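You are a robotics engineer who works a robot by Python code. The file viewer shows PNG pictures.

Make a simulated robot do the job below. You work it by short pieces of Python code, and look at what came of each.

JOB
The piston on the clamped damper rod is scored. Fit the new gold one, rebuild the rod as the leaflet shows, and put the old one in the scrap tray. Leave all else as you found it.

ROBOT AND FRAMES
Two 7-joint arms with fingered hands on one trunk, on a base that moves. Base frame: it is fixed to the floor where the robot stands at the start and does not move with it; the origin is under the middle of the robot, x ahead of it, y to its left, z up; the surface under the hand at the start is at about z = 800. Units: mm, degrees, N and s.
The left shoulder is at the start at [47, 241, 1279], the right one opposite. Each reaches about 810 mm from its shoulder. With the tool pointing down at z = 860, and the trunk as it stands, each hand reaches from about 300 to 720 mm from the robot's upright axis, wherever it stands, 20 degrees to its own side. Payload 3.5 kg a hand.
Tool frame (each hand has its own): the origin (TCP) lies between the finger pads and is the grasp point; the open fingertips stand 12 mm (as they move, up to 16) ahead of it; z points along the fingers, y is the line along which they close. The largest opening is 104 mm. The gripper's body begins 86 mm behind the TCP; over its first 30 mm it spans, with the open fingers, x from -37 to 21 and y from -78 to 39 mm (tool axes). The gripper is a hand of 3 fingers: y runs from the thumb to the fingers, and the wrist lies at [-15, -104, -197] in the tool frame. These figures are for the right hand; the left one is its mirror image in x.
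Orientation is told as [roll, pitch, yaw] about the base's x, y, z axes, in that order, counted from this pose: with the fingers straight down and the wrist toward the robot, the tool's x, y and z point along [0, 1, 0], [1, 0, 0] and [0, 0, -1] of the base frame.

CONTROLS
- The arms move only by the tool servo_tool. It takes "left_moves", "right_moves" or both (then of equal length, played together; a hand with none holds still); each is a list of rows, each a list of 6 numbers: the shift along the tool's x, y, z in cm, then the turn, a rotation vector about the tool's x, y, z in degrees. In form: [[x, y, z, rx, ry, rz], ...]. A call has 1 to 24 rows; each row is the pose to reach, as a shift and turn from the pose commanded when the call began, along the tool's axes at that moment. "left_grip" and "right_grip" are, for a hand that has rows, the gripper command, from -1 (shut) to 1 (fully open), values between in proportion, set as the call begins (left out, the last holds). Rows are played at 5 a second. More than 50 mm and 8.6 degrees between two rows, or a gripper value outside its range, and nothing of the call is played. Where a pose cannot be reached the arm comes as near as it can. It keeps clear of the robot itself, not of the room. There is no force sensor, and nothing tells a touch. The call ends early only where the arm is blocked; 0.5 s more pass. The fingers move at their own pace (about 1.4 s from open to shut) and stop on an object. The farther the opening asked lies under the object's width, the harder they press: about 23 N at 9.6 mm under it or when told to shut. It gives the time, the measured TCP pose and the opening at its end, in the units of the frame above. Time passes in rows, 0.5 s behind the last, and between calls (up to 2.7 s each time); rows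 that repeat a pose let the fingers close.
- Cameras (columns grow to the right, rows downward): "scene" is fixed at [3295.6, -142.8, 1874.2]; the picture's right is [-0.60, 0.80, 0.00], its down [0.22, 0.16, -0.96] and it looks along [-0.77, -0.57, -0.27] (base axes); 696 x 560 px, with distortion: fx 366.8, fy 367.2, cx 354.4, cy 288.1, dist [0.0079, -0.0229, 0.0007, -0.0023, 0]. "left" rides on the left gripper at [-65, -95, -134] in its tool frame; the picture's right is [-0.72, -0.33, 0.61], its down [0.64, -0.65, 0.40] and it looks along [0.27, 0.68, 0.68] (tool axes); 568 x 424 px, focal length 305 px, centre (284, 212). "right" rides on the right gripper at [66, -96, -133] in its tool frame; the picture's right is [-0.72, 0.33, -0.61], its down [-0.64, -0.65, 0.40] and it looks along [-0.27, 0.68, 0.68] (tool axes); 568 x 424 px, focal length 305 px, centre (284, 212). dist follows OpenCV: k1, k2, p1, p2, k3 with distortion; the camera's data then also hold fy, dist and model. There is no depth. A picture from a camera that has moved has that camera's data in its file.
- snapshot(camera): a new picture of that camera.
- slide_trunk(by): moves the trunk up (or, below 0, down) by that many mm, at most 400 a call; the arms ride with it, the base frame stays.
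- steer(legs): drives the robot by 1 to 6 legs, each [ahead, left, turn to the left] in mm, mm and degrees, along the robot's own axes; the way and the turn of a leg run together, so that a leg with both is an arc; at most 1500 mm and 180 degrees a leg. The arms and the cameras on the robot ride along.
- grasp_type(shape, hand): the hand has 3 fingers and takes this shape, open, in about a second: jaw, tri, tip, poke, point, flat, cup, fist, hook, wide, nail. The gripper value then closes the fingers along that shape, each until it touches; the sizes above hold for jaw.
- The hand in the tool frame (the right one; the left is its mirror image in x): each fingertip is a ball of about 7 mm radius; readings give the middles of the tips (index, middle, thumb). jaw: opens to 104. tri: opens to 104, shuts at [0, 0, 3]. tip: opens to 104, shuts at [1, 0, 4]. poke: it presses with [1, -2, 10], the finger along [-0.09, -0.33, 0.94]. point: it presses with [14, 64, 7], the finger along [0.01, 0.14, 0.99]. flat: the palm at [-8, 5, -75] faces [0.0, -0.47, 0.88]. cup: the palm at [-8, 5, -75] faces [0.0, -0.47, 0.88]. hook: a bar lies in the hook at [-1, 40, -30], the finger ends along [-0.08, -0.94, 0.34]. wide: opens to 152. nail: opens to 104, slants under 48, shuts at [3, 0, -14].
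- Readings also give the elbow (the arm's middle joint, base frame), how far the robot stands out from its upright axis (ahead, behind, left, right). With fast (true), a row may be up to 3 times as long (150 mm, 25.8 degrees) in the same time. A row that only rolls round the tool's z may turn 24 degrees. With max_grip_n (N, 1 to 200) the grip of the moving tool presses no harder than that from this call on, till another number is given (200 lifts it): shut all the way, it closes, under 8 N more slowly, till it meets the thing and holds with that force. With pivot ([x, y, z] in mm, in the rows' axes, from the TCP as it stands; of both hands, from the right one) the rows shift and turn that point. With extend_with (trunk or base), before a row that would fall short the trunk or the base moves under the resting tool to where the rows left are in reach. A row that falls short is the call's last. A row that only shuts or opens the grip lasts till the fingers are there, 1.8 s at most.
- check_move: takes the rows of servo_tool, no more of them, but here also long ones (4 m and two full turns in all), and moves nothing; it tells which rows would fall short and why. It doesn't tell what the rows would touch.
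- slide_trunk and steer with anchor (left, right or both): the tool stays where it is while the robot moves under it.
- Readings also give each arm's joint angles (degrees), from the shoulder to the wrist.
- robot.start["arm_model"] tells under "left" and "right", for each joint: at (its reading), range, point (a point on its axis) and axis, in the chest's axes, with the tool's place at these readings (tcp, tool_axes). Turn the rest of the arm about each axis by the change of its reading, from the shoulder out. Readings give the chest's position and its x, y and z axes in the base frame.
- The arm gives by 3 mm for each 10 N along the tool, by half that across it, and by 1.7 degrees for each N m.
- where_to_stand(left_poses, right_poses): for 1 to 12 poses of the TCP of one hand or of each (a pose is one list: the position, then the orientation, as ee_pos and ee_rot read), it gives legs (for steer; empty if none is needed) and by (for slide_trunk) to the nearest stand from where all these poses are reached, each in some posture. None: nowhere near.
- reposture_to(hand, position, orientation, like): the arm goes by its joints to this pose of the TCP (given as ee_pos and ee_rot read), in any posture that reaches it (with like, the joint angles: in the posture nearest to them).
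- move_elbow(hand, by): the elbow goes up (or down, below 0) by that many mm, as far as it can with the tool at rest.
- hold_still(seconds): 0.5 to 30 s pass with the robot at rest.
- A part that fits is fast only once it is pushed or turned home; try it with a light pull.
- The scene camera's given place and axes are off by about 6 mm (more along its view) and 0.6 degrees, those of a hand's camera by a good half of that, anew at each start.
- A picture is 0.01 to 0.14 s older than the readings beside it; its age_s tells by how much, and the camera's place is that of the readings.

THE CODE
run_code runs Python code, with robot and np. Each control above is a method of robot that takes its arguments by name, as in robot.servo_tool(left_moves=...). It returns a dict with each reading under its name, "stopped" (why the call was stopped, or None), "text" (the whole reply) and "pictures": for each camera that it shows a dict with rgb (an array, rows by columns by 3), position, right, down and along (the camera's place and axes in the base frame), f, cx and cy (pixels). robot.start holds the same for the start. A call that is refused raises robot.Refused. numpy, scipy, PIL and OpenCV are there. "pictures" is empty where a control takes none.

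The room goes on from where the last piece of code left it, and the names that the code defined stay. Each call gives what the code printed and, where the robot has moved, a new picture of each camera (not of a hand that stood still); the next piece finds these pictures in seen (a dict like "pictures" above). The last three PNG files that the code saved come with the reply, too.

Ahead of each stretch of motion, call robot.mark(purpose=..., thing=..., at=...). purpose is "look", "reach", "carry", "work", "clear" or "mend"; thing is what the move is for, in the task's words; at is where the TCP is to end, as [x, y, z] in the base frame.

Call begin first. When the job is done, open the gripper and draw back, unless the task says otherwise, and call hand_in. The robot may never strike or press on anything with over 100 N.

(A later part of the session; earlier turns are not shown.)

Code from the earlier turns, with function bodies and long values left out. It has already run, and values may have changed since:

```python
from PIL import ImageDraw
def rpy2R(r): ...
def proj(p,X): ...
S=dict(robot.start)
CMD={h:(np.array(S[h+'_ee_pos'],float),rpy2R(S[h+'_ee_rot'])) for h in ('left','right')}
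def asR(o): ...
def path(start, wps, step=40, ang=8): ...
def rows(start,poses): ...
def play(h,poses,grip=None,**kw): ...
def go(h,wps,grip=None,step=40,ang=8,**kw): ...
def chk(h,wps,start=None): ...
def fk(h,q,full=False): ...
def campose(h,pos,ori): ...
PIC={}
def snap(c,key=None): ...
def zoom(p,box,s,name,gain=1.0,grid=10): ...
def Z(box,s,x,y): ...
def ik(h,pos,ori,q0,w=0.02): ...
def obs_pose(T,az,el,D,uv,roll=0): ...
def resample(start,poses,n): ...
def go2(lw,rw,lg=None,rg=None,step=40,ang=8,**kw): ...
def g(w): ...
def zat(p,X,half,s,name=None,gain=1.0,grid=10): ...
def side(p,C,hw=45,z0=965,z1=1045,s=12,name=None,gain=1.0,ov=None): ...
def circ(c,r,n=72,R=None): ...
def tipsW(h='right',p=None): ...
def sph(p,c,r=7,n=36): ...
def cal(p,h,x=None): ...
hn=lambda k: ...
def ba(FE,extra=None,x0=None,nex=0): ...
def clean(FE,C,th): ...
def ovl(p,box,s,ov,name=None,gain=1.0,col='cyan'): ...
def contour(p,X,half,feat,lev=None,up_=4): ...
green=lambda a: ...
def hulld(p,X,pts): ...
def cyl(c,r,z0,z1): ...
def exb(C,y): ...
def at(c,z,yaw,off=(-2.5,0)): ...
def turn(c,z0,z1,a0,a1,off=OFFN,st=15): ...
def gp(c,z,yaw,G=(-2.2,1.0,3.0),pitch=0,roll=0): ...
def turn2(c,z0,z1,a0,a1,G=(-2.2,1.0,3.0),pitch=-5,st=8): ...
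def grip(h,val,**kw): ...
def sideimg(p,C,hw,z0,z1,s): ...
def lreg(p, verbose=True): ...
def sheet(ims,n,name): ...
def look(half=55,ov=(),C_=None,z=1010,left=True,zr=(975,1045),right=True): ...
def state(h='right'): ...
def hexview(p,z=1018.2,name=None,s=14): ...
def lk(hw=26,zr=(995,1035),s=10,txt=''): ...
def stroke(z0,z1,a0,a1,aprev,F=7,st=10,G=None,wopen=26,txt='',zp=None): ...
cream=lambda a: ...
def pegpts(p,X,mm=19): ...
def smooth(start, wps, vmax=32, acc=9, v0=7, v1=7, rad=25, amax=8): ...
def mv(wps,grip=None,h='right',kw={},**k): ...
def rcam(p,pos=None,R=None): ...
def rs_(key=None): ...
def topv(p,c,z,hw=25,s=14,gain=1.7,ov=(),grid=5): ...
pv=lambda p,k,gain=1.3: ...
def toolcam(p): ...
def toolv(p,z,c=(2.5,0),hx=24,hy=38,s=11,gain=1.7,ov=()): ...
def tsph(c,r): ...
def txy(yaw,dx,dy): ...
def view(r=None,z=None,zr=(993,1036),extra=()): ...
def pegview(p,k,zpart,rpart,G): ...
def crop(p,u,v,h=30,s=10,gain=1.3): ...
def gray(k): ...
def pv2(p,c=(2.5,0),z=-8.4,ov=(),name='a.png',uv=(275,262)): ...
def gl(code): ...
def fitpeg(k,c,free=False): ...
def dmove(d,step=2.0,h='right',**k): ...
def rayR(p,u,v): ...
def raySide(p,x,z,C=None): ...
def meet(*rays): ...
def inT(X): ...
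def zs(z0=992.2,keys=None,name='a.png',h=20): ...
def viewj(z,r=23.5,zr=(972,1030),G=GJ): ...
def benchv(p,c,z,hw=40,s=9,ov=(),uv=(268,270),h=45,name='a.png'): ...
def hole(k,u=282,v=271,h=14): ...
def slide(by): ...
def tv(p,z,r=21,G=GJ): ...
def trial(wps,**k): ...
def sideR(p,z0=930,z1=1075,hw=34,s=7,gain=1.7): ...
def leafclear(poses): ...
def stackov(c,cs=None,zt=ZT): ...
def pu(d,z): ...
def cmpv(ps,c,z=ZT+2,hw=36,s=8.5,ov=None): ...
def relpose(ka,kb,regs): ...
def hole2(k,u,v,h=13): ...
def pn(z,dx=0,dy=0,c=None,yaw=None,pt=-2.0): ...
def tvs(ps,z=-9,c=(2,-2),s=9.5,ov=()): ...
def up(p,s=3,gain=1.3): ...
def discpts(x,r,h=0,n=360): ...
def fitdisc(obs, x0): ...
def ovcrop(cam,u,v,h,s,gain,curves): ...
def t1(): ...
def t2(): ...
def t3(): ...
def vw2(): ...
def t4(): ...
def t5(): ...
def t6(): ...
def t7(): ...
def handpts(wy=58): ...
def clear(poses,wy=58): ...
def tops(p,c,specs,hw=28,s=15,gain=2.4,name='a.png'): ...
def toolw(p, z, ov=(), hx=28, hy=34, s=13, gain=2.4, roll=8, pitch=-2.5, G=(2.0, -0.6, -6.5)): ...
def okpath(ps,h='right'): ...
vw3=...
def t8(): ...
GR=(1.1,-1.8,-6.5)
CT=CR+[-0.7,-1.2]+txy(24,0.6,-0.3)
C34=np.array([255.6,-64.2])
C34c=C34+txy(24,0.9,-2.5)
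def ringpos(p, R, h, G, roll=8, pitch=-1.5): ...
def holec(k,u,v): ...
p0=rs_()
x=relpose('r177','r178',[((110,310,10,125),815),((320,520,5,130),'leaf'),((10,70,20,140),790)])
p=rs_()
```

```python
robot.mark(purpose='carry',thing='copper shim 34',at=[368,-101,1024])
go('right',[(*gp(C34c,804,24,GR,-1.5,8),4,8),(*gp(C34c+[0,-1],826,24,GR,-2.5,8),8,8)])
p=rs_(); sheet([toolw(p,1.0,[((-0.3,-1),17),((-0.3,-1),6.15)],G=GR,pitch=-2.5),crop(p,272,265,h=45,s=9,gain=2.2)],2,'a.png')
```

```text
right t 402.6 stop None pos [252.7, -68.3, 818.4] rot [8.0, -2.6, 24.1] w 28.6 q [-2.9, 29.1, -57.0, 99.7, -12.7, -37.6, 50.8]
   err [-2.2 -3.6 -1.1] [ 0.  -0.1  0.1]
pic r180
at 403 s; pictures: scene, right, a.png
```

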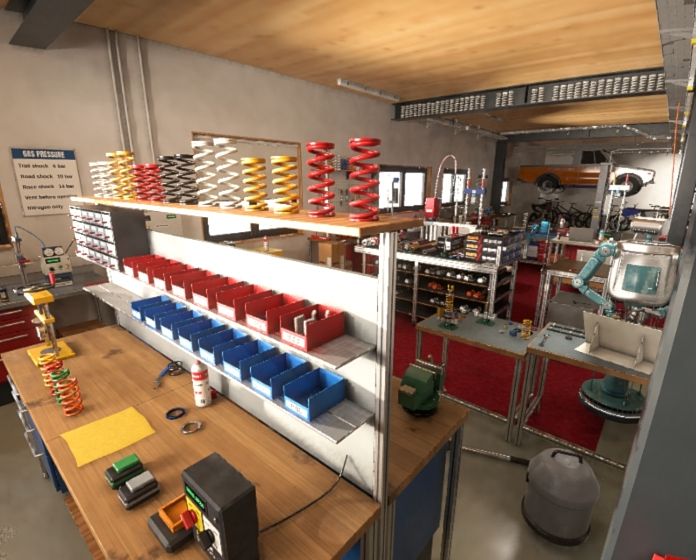

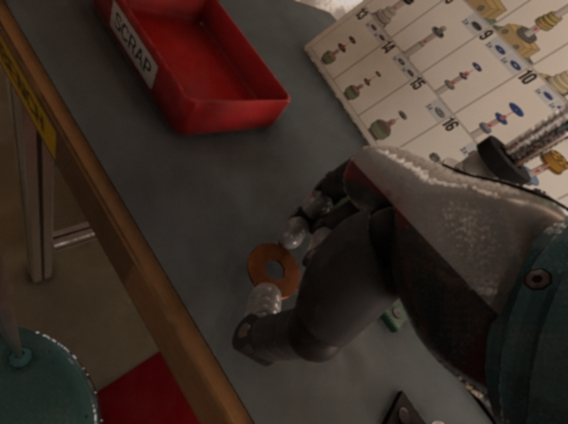

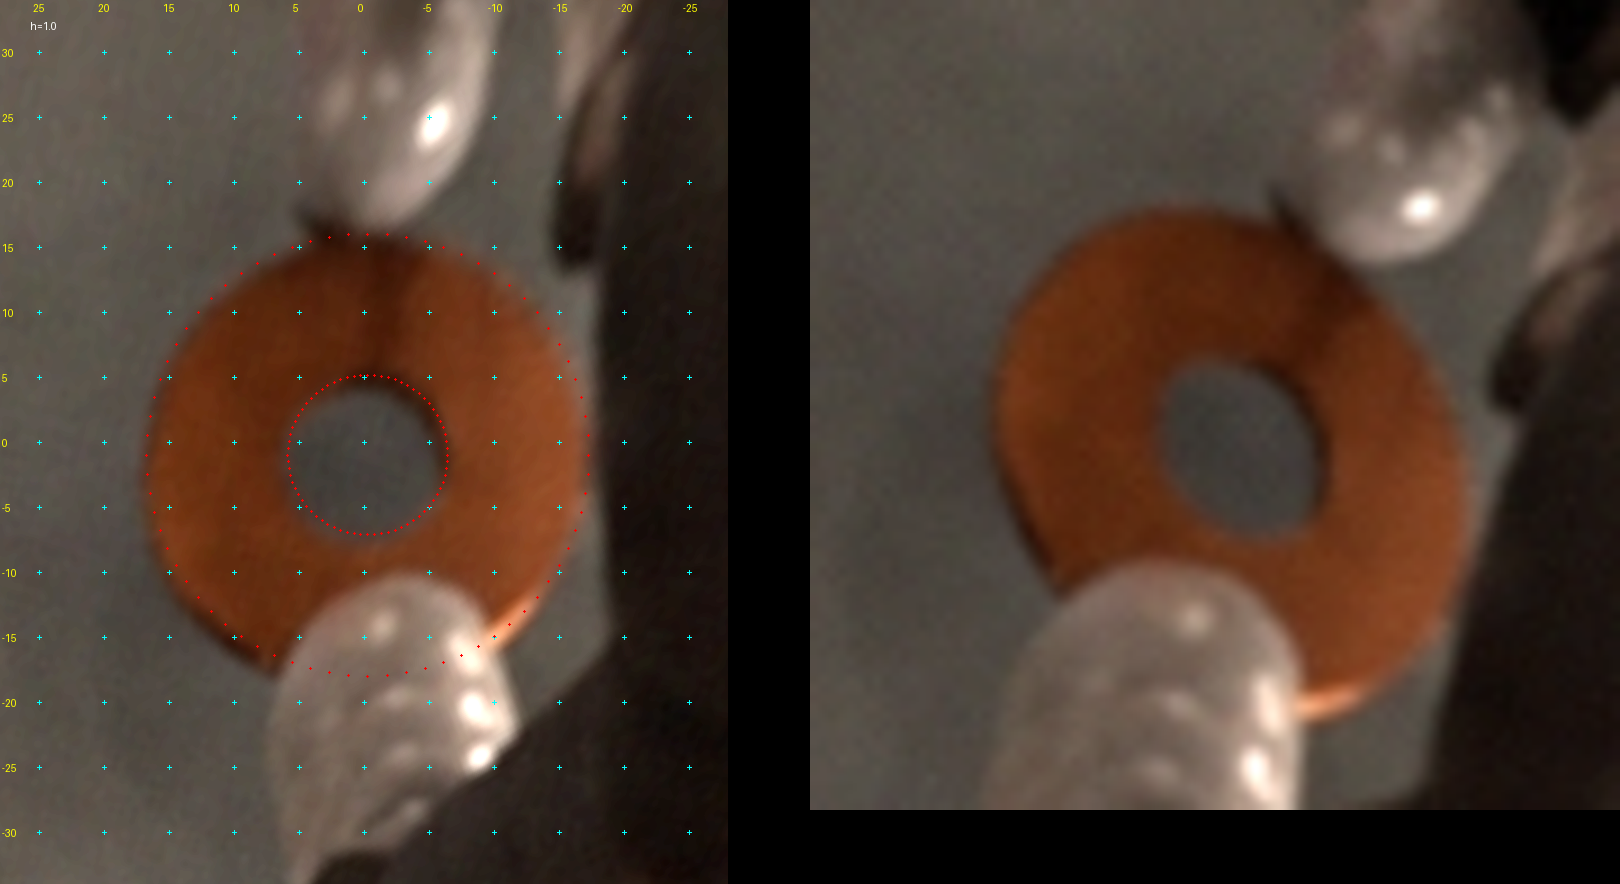

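```python
GP=(1.1,-2.8,-6.3)
wps=[gp((258,-78),920,24,GP,-2.5,8),gp((275,-95),1000,24,GP,-2.5,8),gp((310,-108),1044,24,GP,-2.5,8),gp(CT+[-3,-1],1042,24,GP,-2.5,8),gp(CT,1031,24,GP,-2.5,8)]
ps=smooth(CMD['right'],wps,vmax=38,acc=10,v0=10,v1=4,rad=22)
if okpath(ps) and clear(ps)['rod']>5:
    play('right',ps)
    pr,pl=vw3()
```

```text
rows 11 max dq 7 ik err 0.0 [ 20.  39. -48. 126.  24. -69.  39.] every row is in reach | right fingertips at the last pose, as  {'rod': 8, 'jaws': 33, 'plate': 49, 'stripA': 134, 'stripB': 104, 'nut': 144, 'B1': 111}
right t 405.2 stop None pos [365.1, -101.9, 1022.8] rot [8.1, -2.5, 24.1] w 28.8 q [19.0, 39.0, -46.8, 126.7, 23.6, -68.4, 38.8]
   err [-3.5 -1.4 -1.9] [0.1 0.  0.1]
pic r181
   w 28.8
at 405 s; pictures: scene, right, w2.png
```

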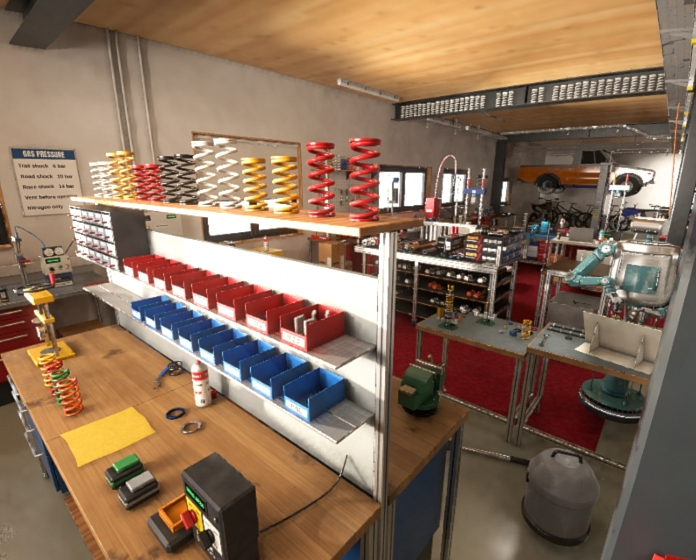

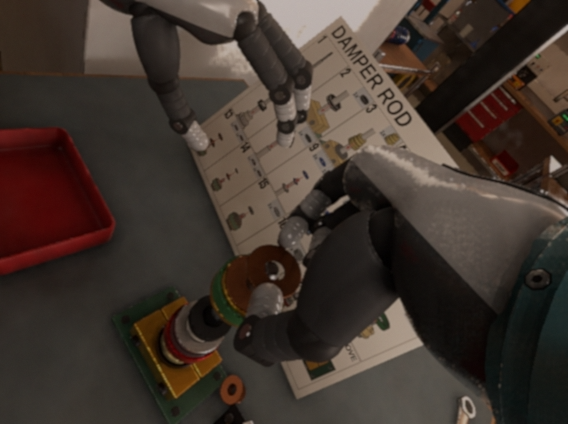

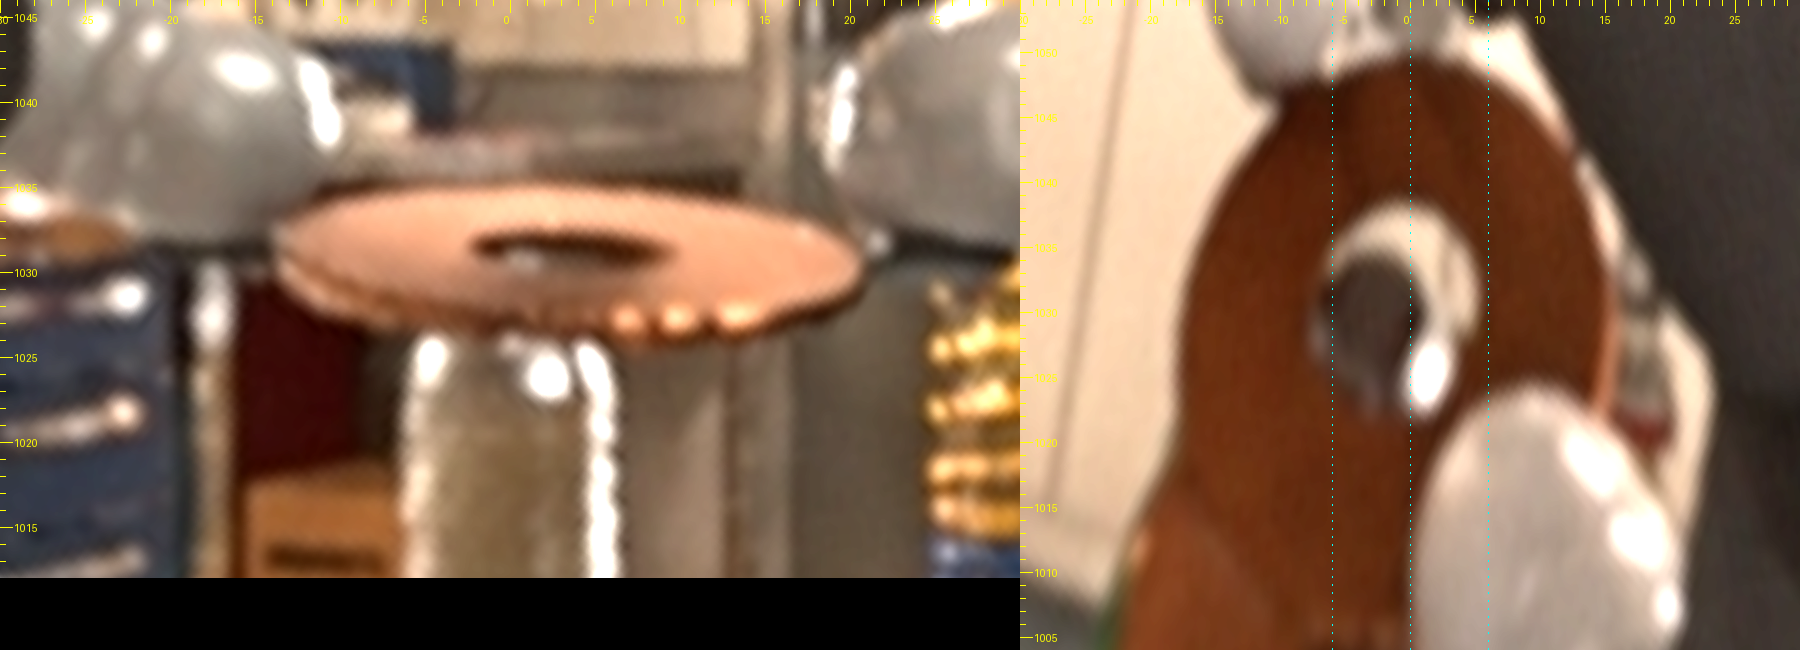

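```python
pr,pl=vw3(); print(S['clock'],S['right_ee_pos'],CMD['right'][0])
```

```text
pic r182
   w 28.8
405.2 [365.1, -101.9, 1022.8] [ 368.55874953 -100.48965836 1024.7364386 ]
at 405 s; pictures: w0.png
```

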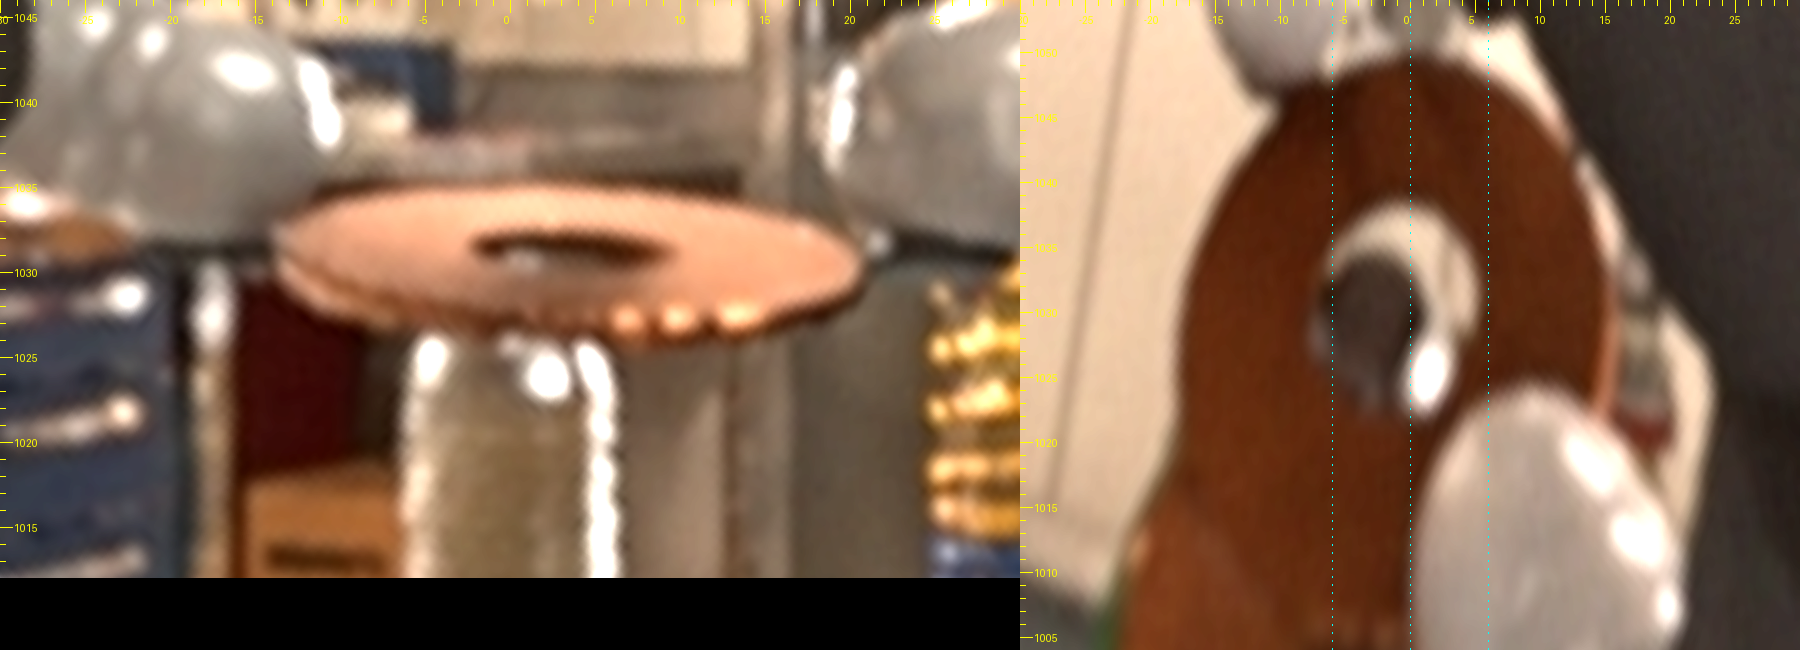

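```python
CT2=CT+txy(24,0.6,2.8)
go('right',[(*gp(CT2,1030,24,GP,-2.2,19.5),3,6)])
pr,pl=vw3()
```

```text
right t 406.0 stop None pos [368.6, -100.1, 1024.1] rot [19.5, -2.4, 23.8] w 28.8 q [17.7, 42.1, -43.0, 122.2, 37.2, -57.3, 36.3]
   err [-1.7 -2.5  0.3] [ 0.1 -0.2 -0.2]
pic r183
   w 28.8
at 406 s; pictures: scene, right, w1.png
```

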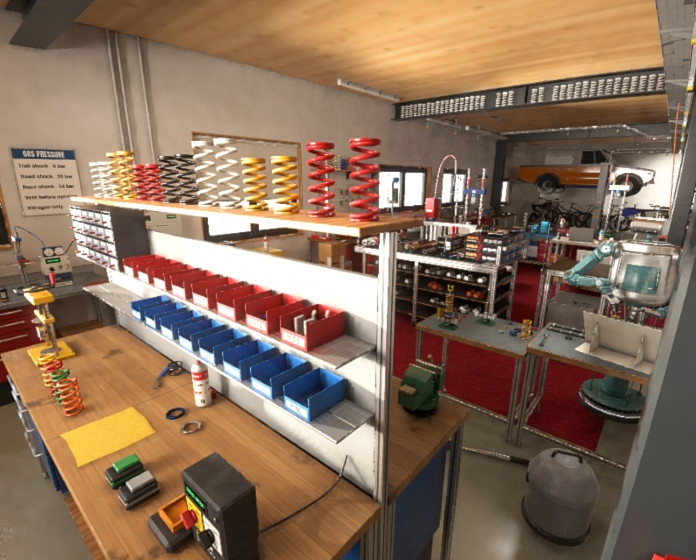

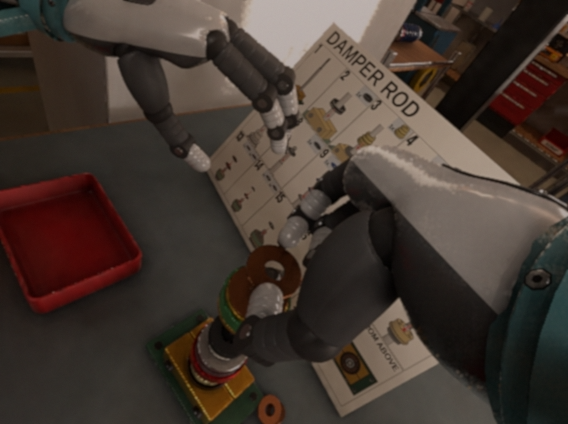

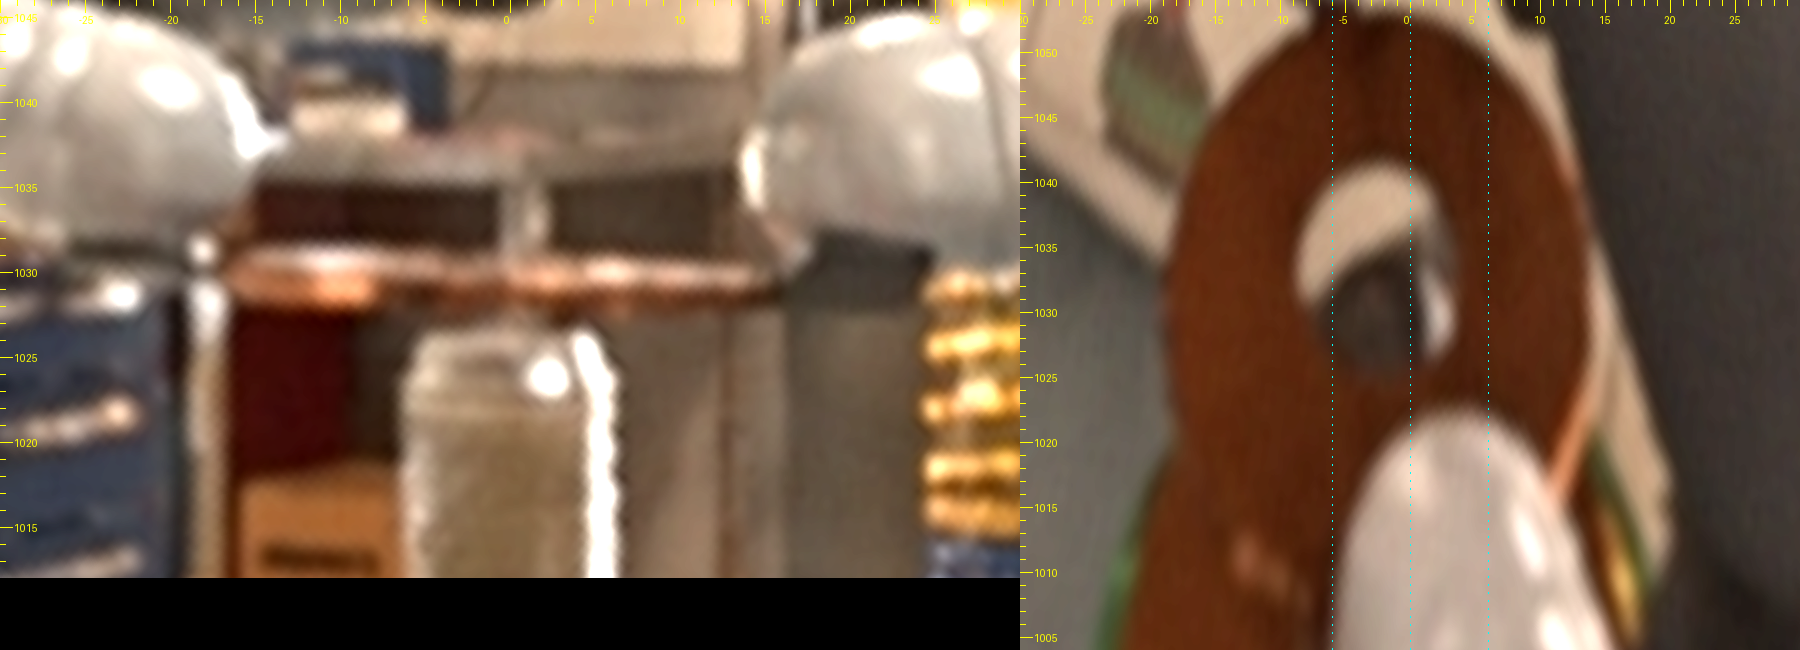

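```python
CT2=CT2+txy(24,0,-0.3)
go('right',[(*gp(CT2,1025.3,24,GP,-2.2,20),1.6,6)])
pr,pl=vw3(zr=(1008,1042))
```

```text
right t 406.9 stop None pos [368.4, -100.0, 1018.6] rot [19.9, -2.5, 23.9] w 28.6 q [17.6, 42.0, -43.1, 121.2, 37.7, -56.2, 35.7]
   err [-1.6 -2.3 -0.5] [ 0.  -0.3 -0.1]
pic r184
   w 28.6
at 407 s; pictures: scene, right, w2.png
```

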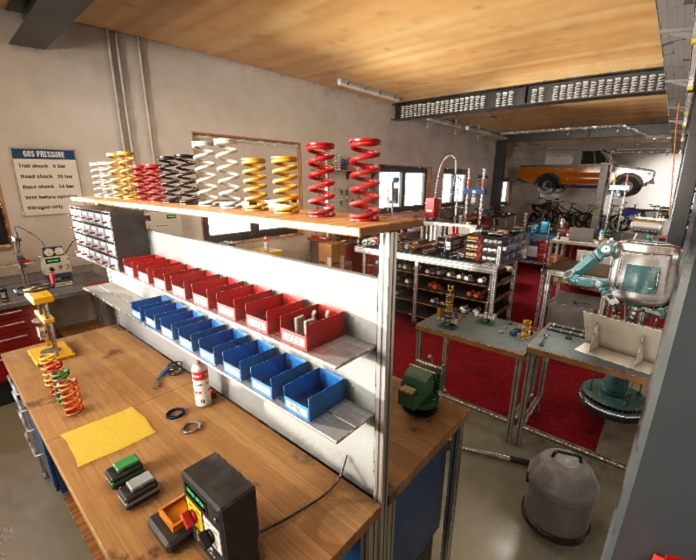

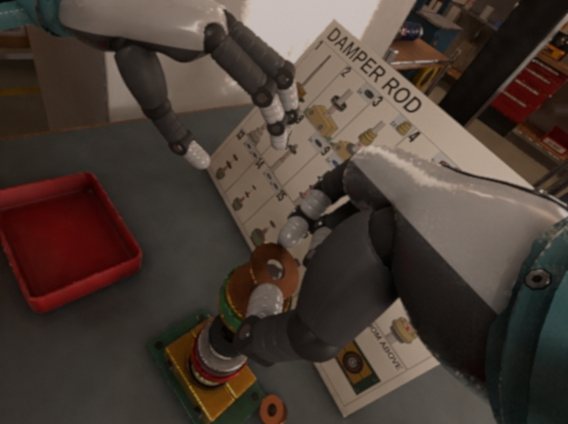

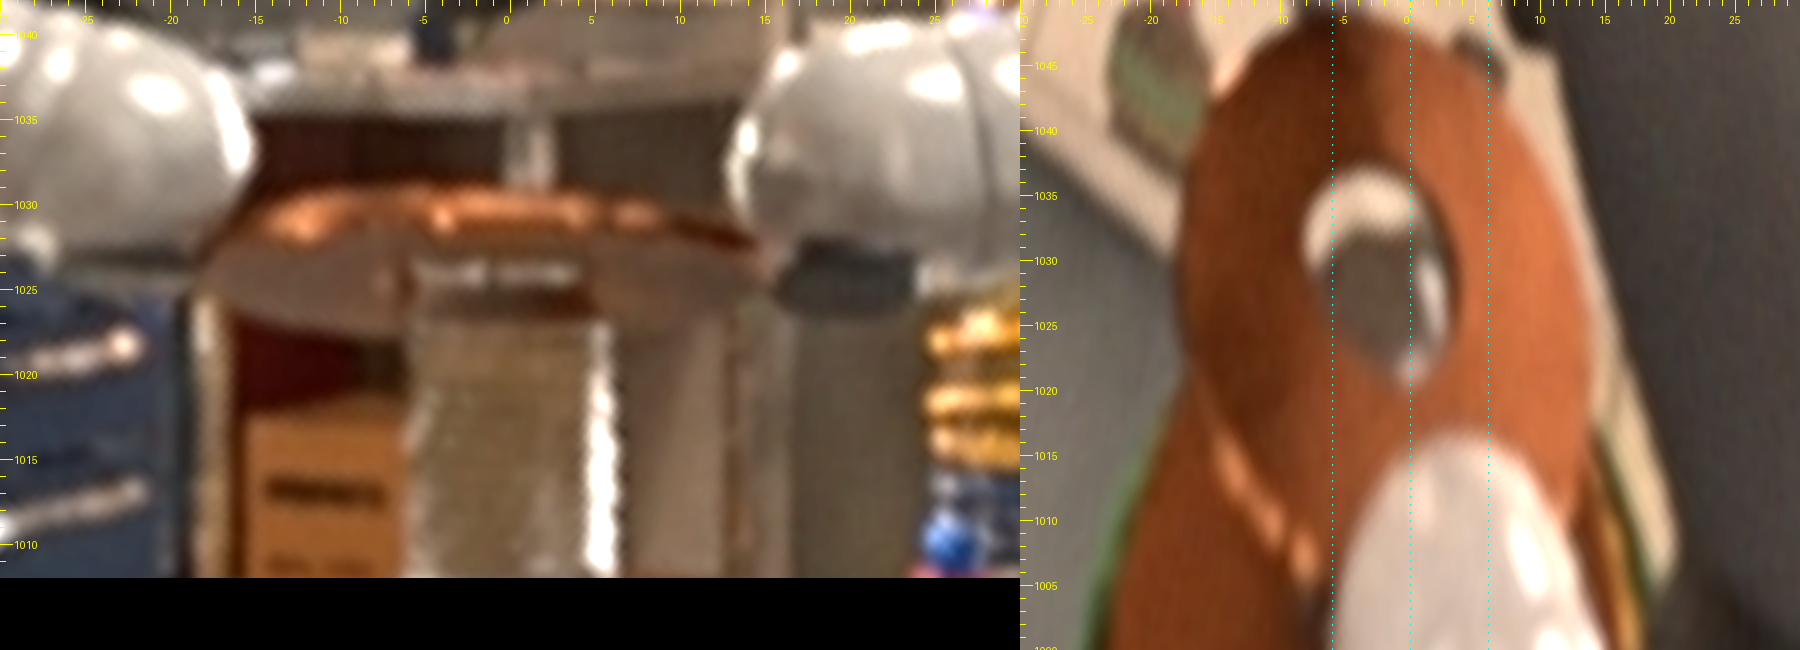

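```python
CT2=CT2+txy(24,1.1,-1.1)
go('right',[(*gp(CT2,1026.0,24,GP,-2.2,18),1.6,6),(*gp(CT2,1025.8,24,GP,-2.2,6),1.6,6)])
pr,pl=vw3(zr=(1008,1042))
```

```text
right t 408.1 stop None pos [369.1, -101.8, 1018.1] rot [5.8, -2.2, 23.9] w 28.6 q [19.6, 37.3, -48.0, 125.8, 20.8, -70.3, 38.6]
   err [-0.1 -3.2 -1.4] [-0.2 -0.1 -0.1]
pic r185
   w 28.6
at 408 s; pictures: scene, right, w0.png
```

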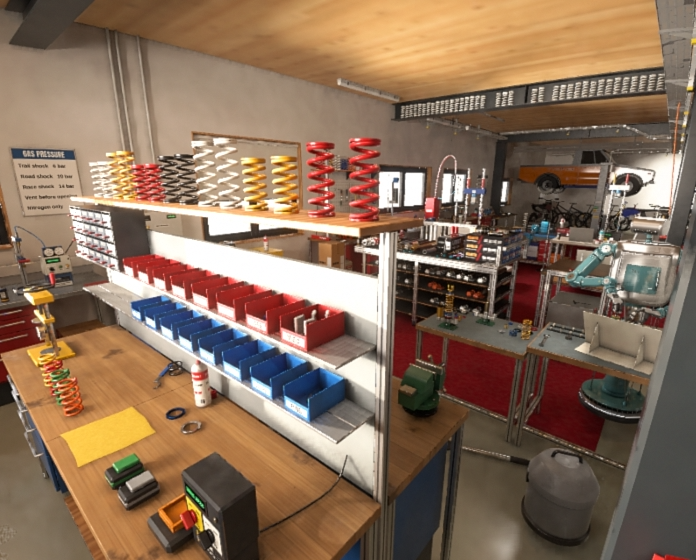

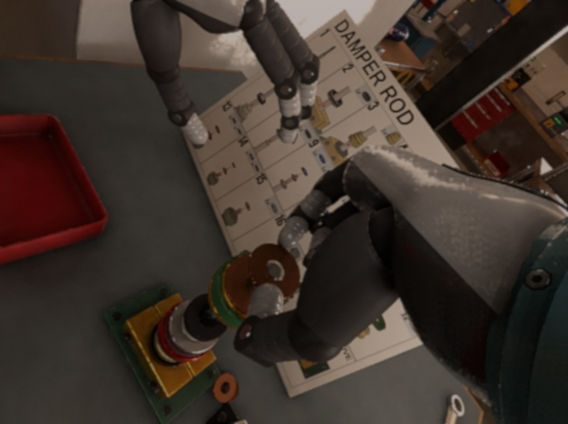

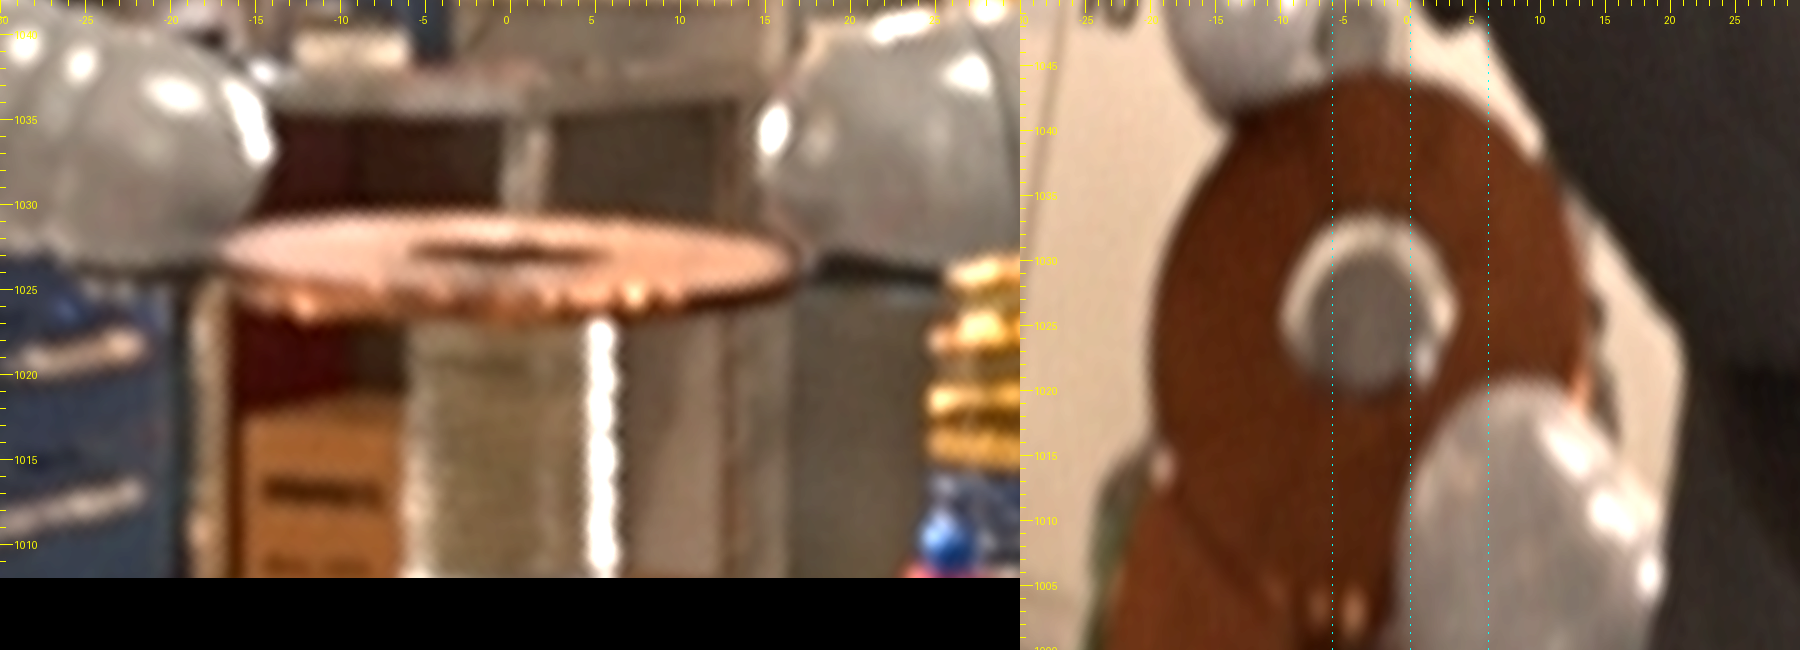

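```python
go('right',[(*gp(CT2,1021.3,24,GP,-2.2,9),1.5,6)])
pr,pl=vw3(zr=(1002,1036))
```

```text
right t 409.3 stop None pos [366.4, -100.2, 1014.3] rot [9.0, -2.0, 24.0] w 26.4 q [18.8, 38.3, -46.9, 124.5, 24.1, -66.9, 38.2]
   err [-2.7 -1.9 -0.7] [-0.1  0.2 -0. ]
pic r186
   w 26.4
at 409 s; pictures: scene, right, w1.png
```

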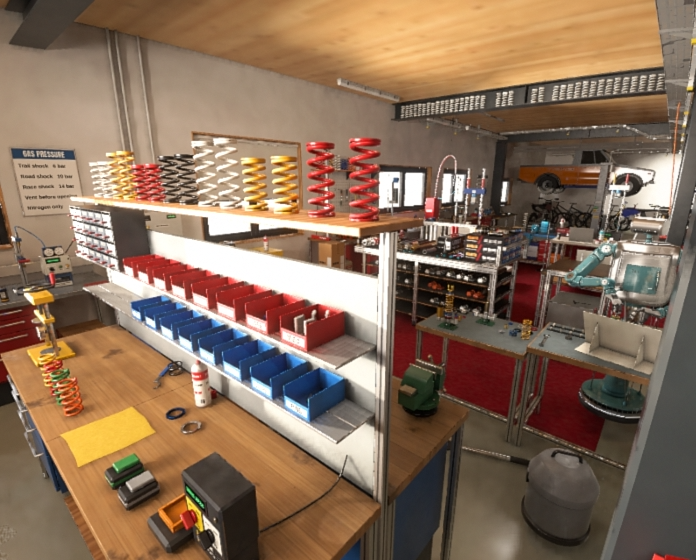

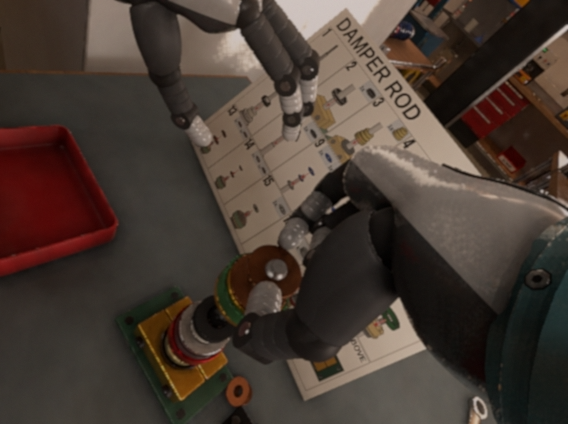

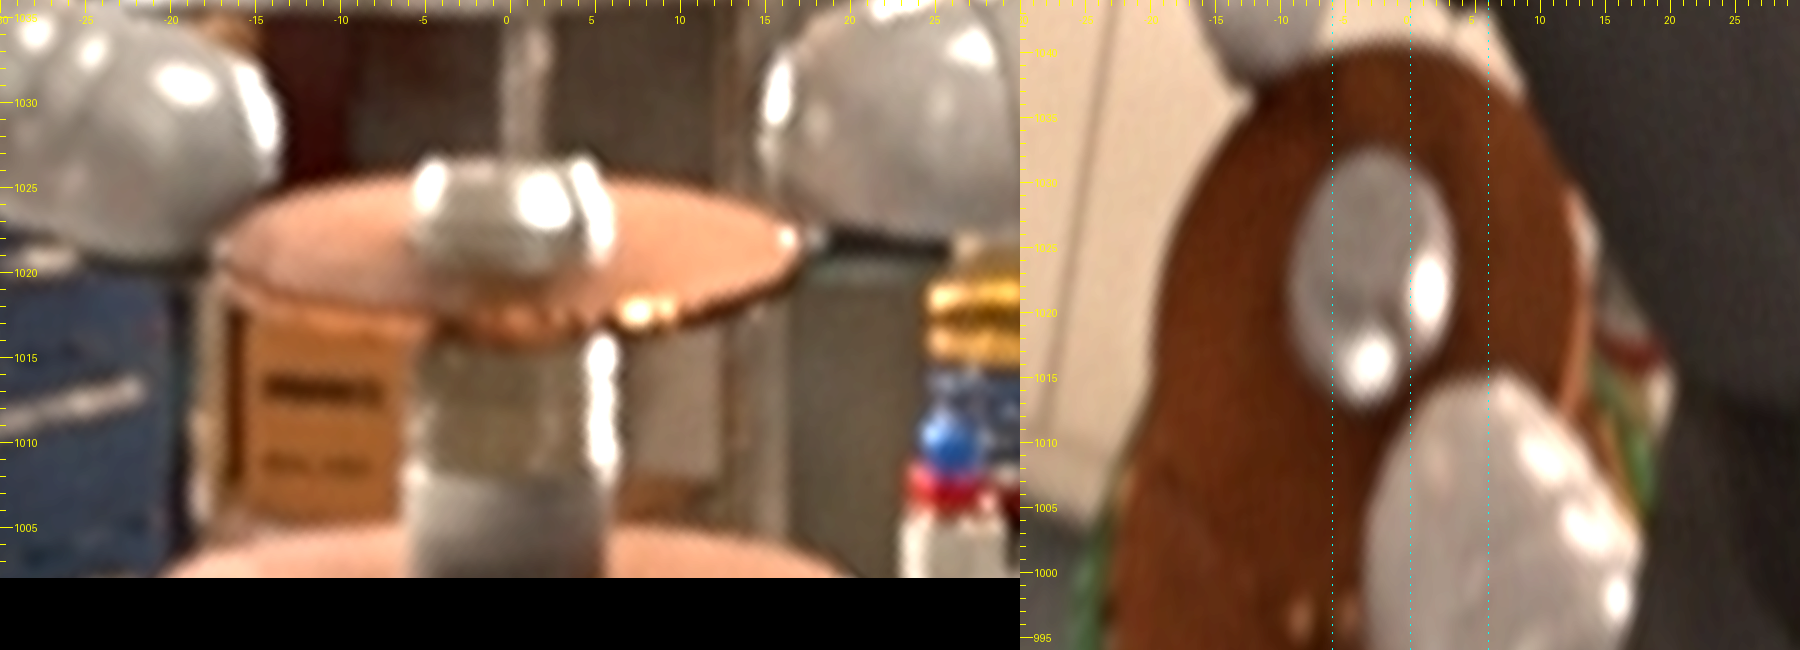

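```python
robot.mark(purpose='clear',thing='copper shim 34',at=[368,-101,1015])
grip('right',g(34),max_grip_n=6)
pr,pl=vw3(zr=(995,1029))
```

```text
right t 410.3 stop None pos [367.2, -99.5, 1014.7] rot [9.0, -2.0, 24.0] w 33.7 q [18.8, 38.2, -47.0, 124.5, 24.0, -66.9, 38.2]
   tips [[2.4, 23.9, -12.5], [-9.4, -4.3, -48.9], [2.1, -24.5, -14.3]] [[388.4, -89.6, 1028.2], [368.7, -117.4, 1061.3], [344.4, -109.8, 1028.3]]
pic r187
   w 33.7
at 410 s; pictures: scene, right, w2.png
```

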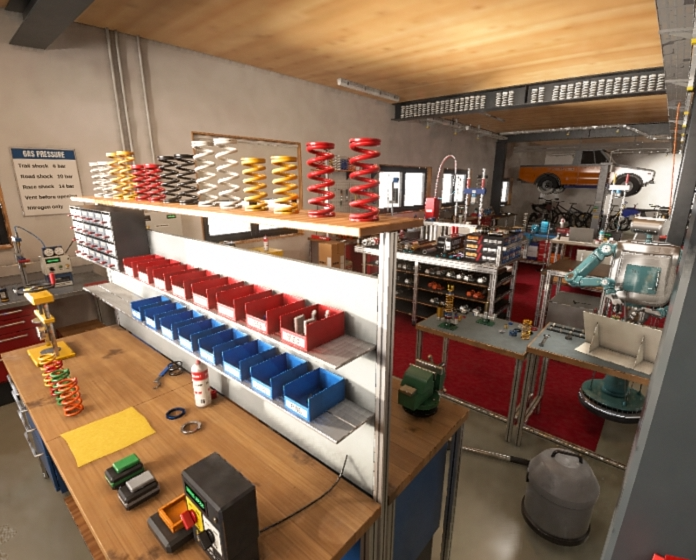

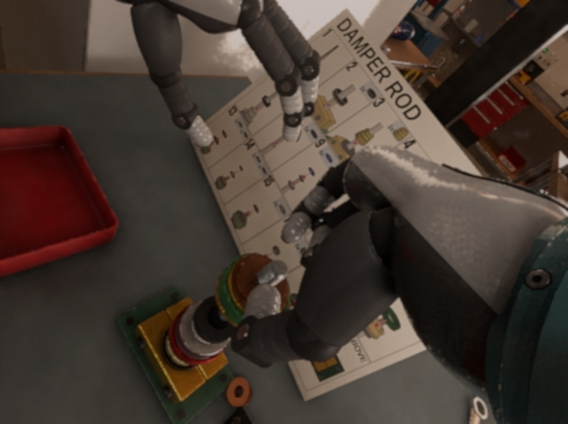

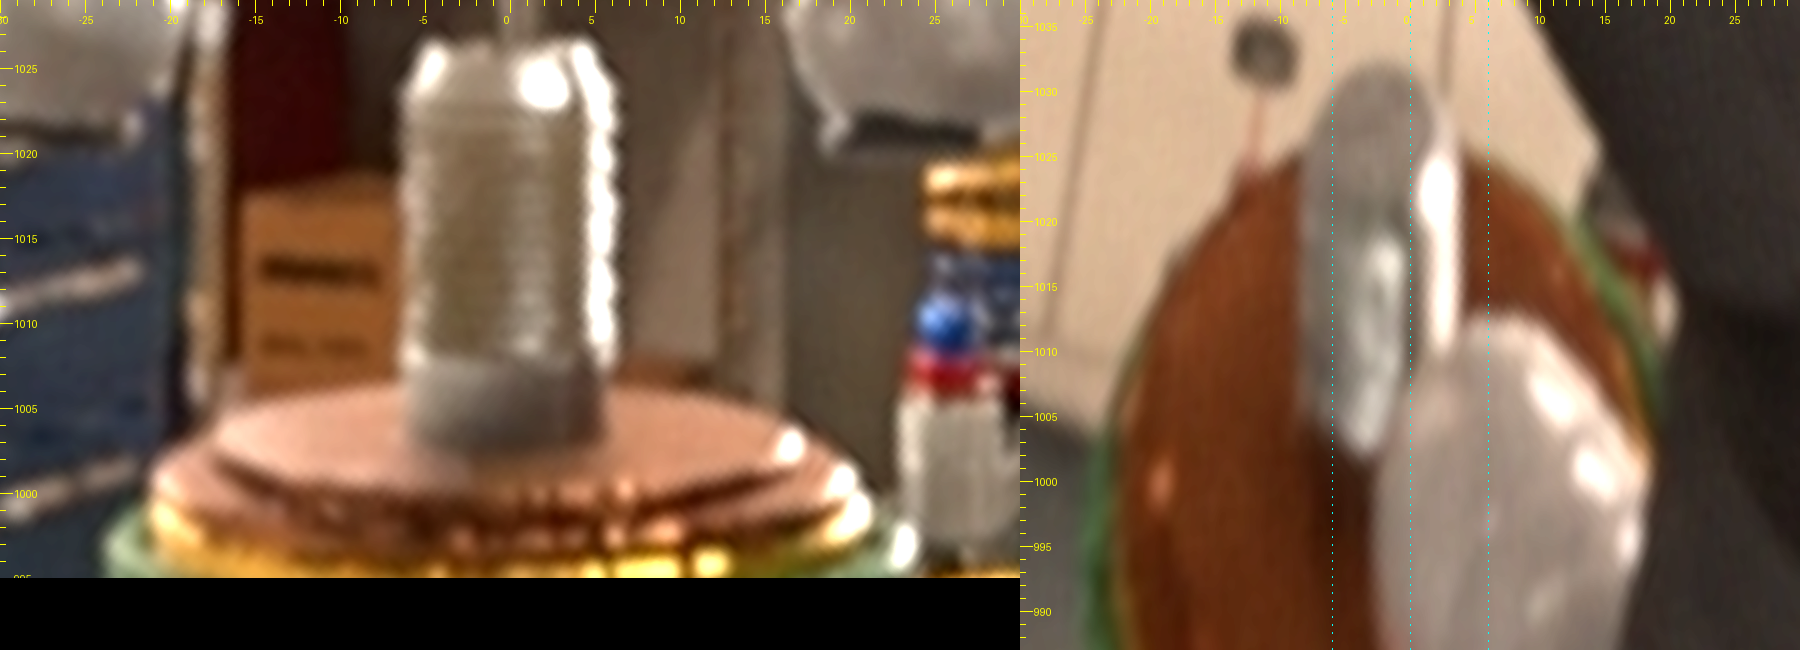

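```python
def mcam(k): 
    p=PIC[k]; return rcam(p,p['tcp'],p['R'])
def t9():
    X0=np.array([395,-177,804.]); ims=[]
    for k in ('r152','r151','r187','r185','r155','r158','r165','r159'):
        p=mcam(k); uv,_=proj(p,X0); u,v=int(round(uv[0])),int(round(uv[1])); im=crop(p,u,v,h=25,s=9,gain=2.2); ImageDraw.Draw(im).text((5,5),'%s %d %d'%(k,u,v)); ims.append(im)
    sheet(ims,4,'a.png')
t9()
```

```text
at 410 s; pictures: a.png
```

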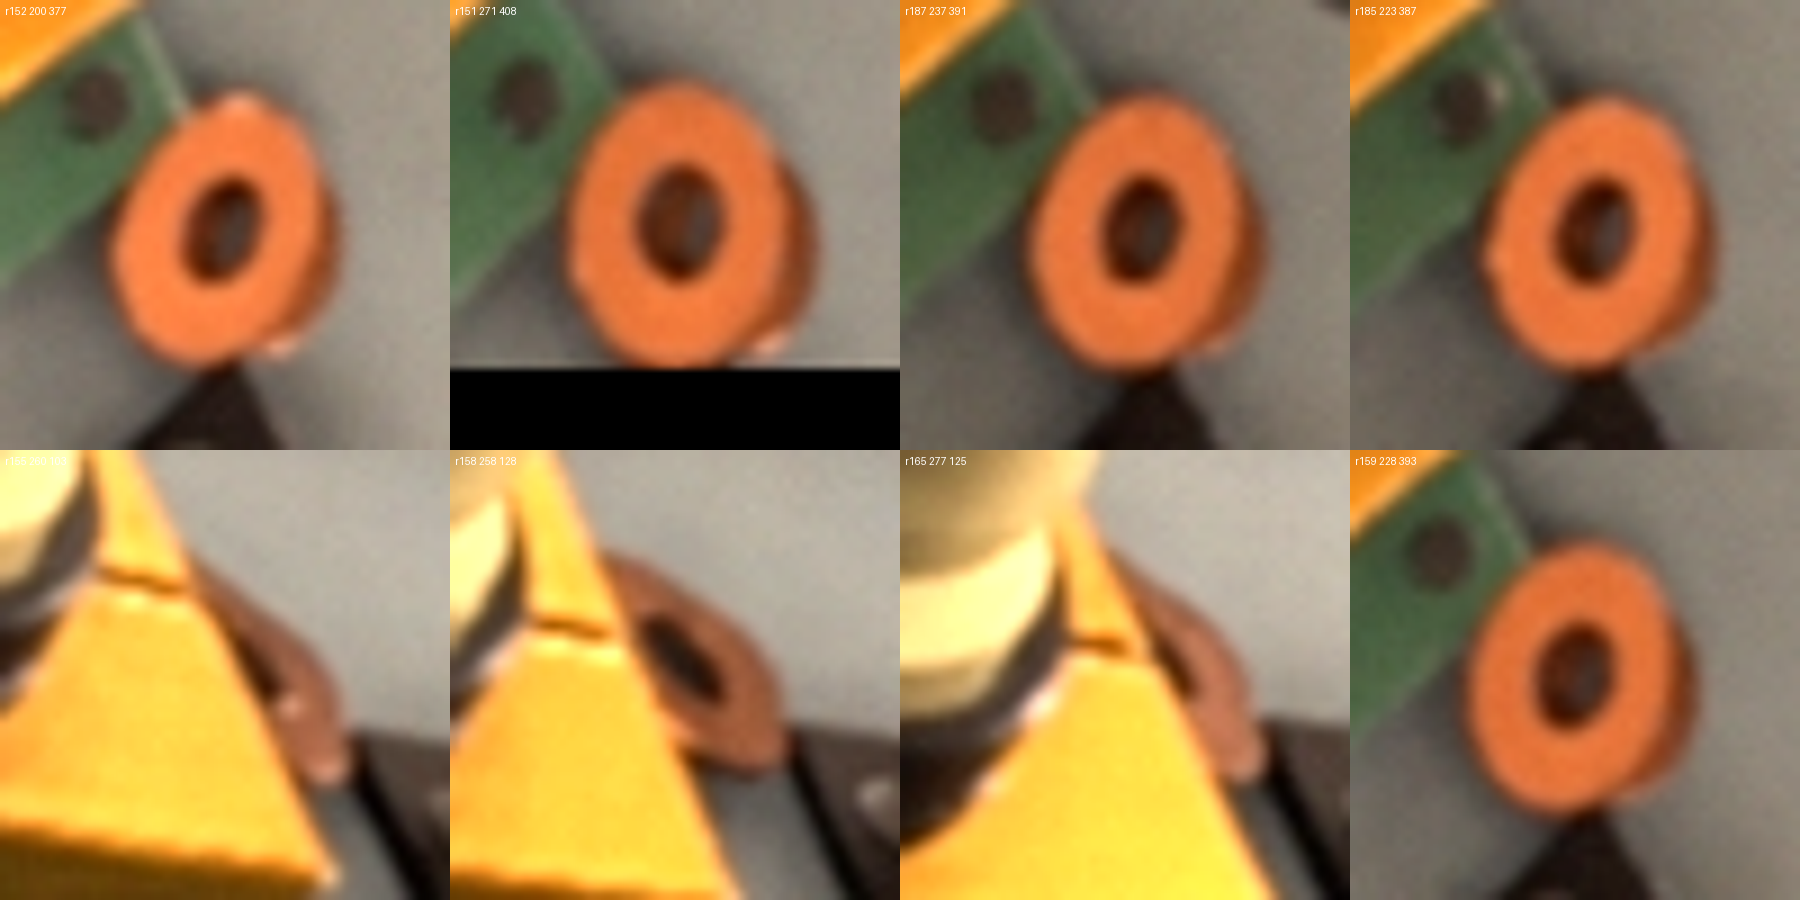

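```python
def t10():
    A=lambda pts:[(212+(X-900)/9-0.5,366+Y_/9-0.5) for X,Y_ in pts]
    B=lambda pts:[(233+(X-450)/9-0.5,103+(Y_-450)/9-0.5) for X,Y_ in pts]
    a=mcam('r187'); b=mcam('r158')
    oa=A([(1150,92),(1200,110),(1235,170),(1240,230),(1222,300),(1180,355),(1130,370),(1070,345),(1035,290),(1032,230),(1055,160),(1100,108)]); ha=A([(1148,178),(1182,220),(1165,272),(1135,287),(1103,255),(1110,200)])
    ob=B([(610,550),(680,570),(740,615),(775,670),(788,730)]); ob2=B([(770,768),(720,765),(670,735)]); hb=B([(655,618),(700,650),(722,700),(680,690),(645,645)])
    x,e=fitdisc([(a,oa,14,0.7),(a,ha,6.1,1),(b,ob,14,1),(b,ob2,14,-1),(b,hb,6.1,1)],np.array([394,-176,805,18,0.])); print(x.round(1),e)
    x22=np.array([398.5,-182,801,0,0.])
    cs=[(discpts(x,14,1,60),'cyan'),(discpts(x,6.15,1,30),'cyan'),(discpts(x22,11,1,50),'yellow'),(discpts(x22,6.15,1,30),'yellow')]
    sheet([ovcrop(a,237,391,25,12,2.2,cs),ovcrop(b,258,128,25,12,2.2,cs),ovcrop(mcam('r152'),200,377,25,12,2.2,cs)],3,'a.png')
    sheet([topv(a,(385,-178),806,40,11,2.2),topv(mcam('r152'),(385,-178),806,40,11,2.2)],2,'b.png')
    return x
X28=t10()
```

```text
[ 3.947e+02 -1.768e+02  8.063e+02  1.070e+01 -2.000e-01] 0.6884376758393835
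at 410 s; pictures: a.png, b.png
```

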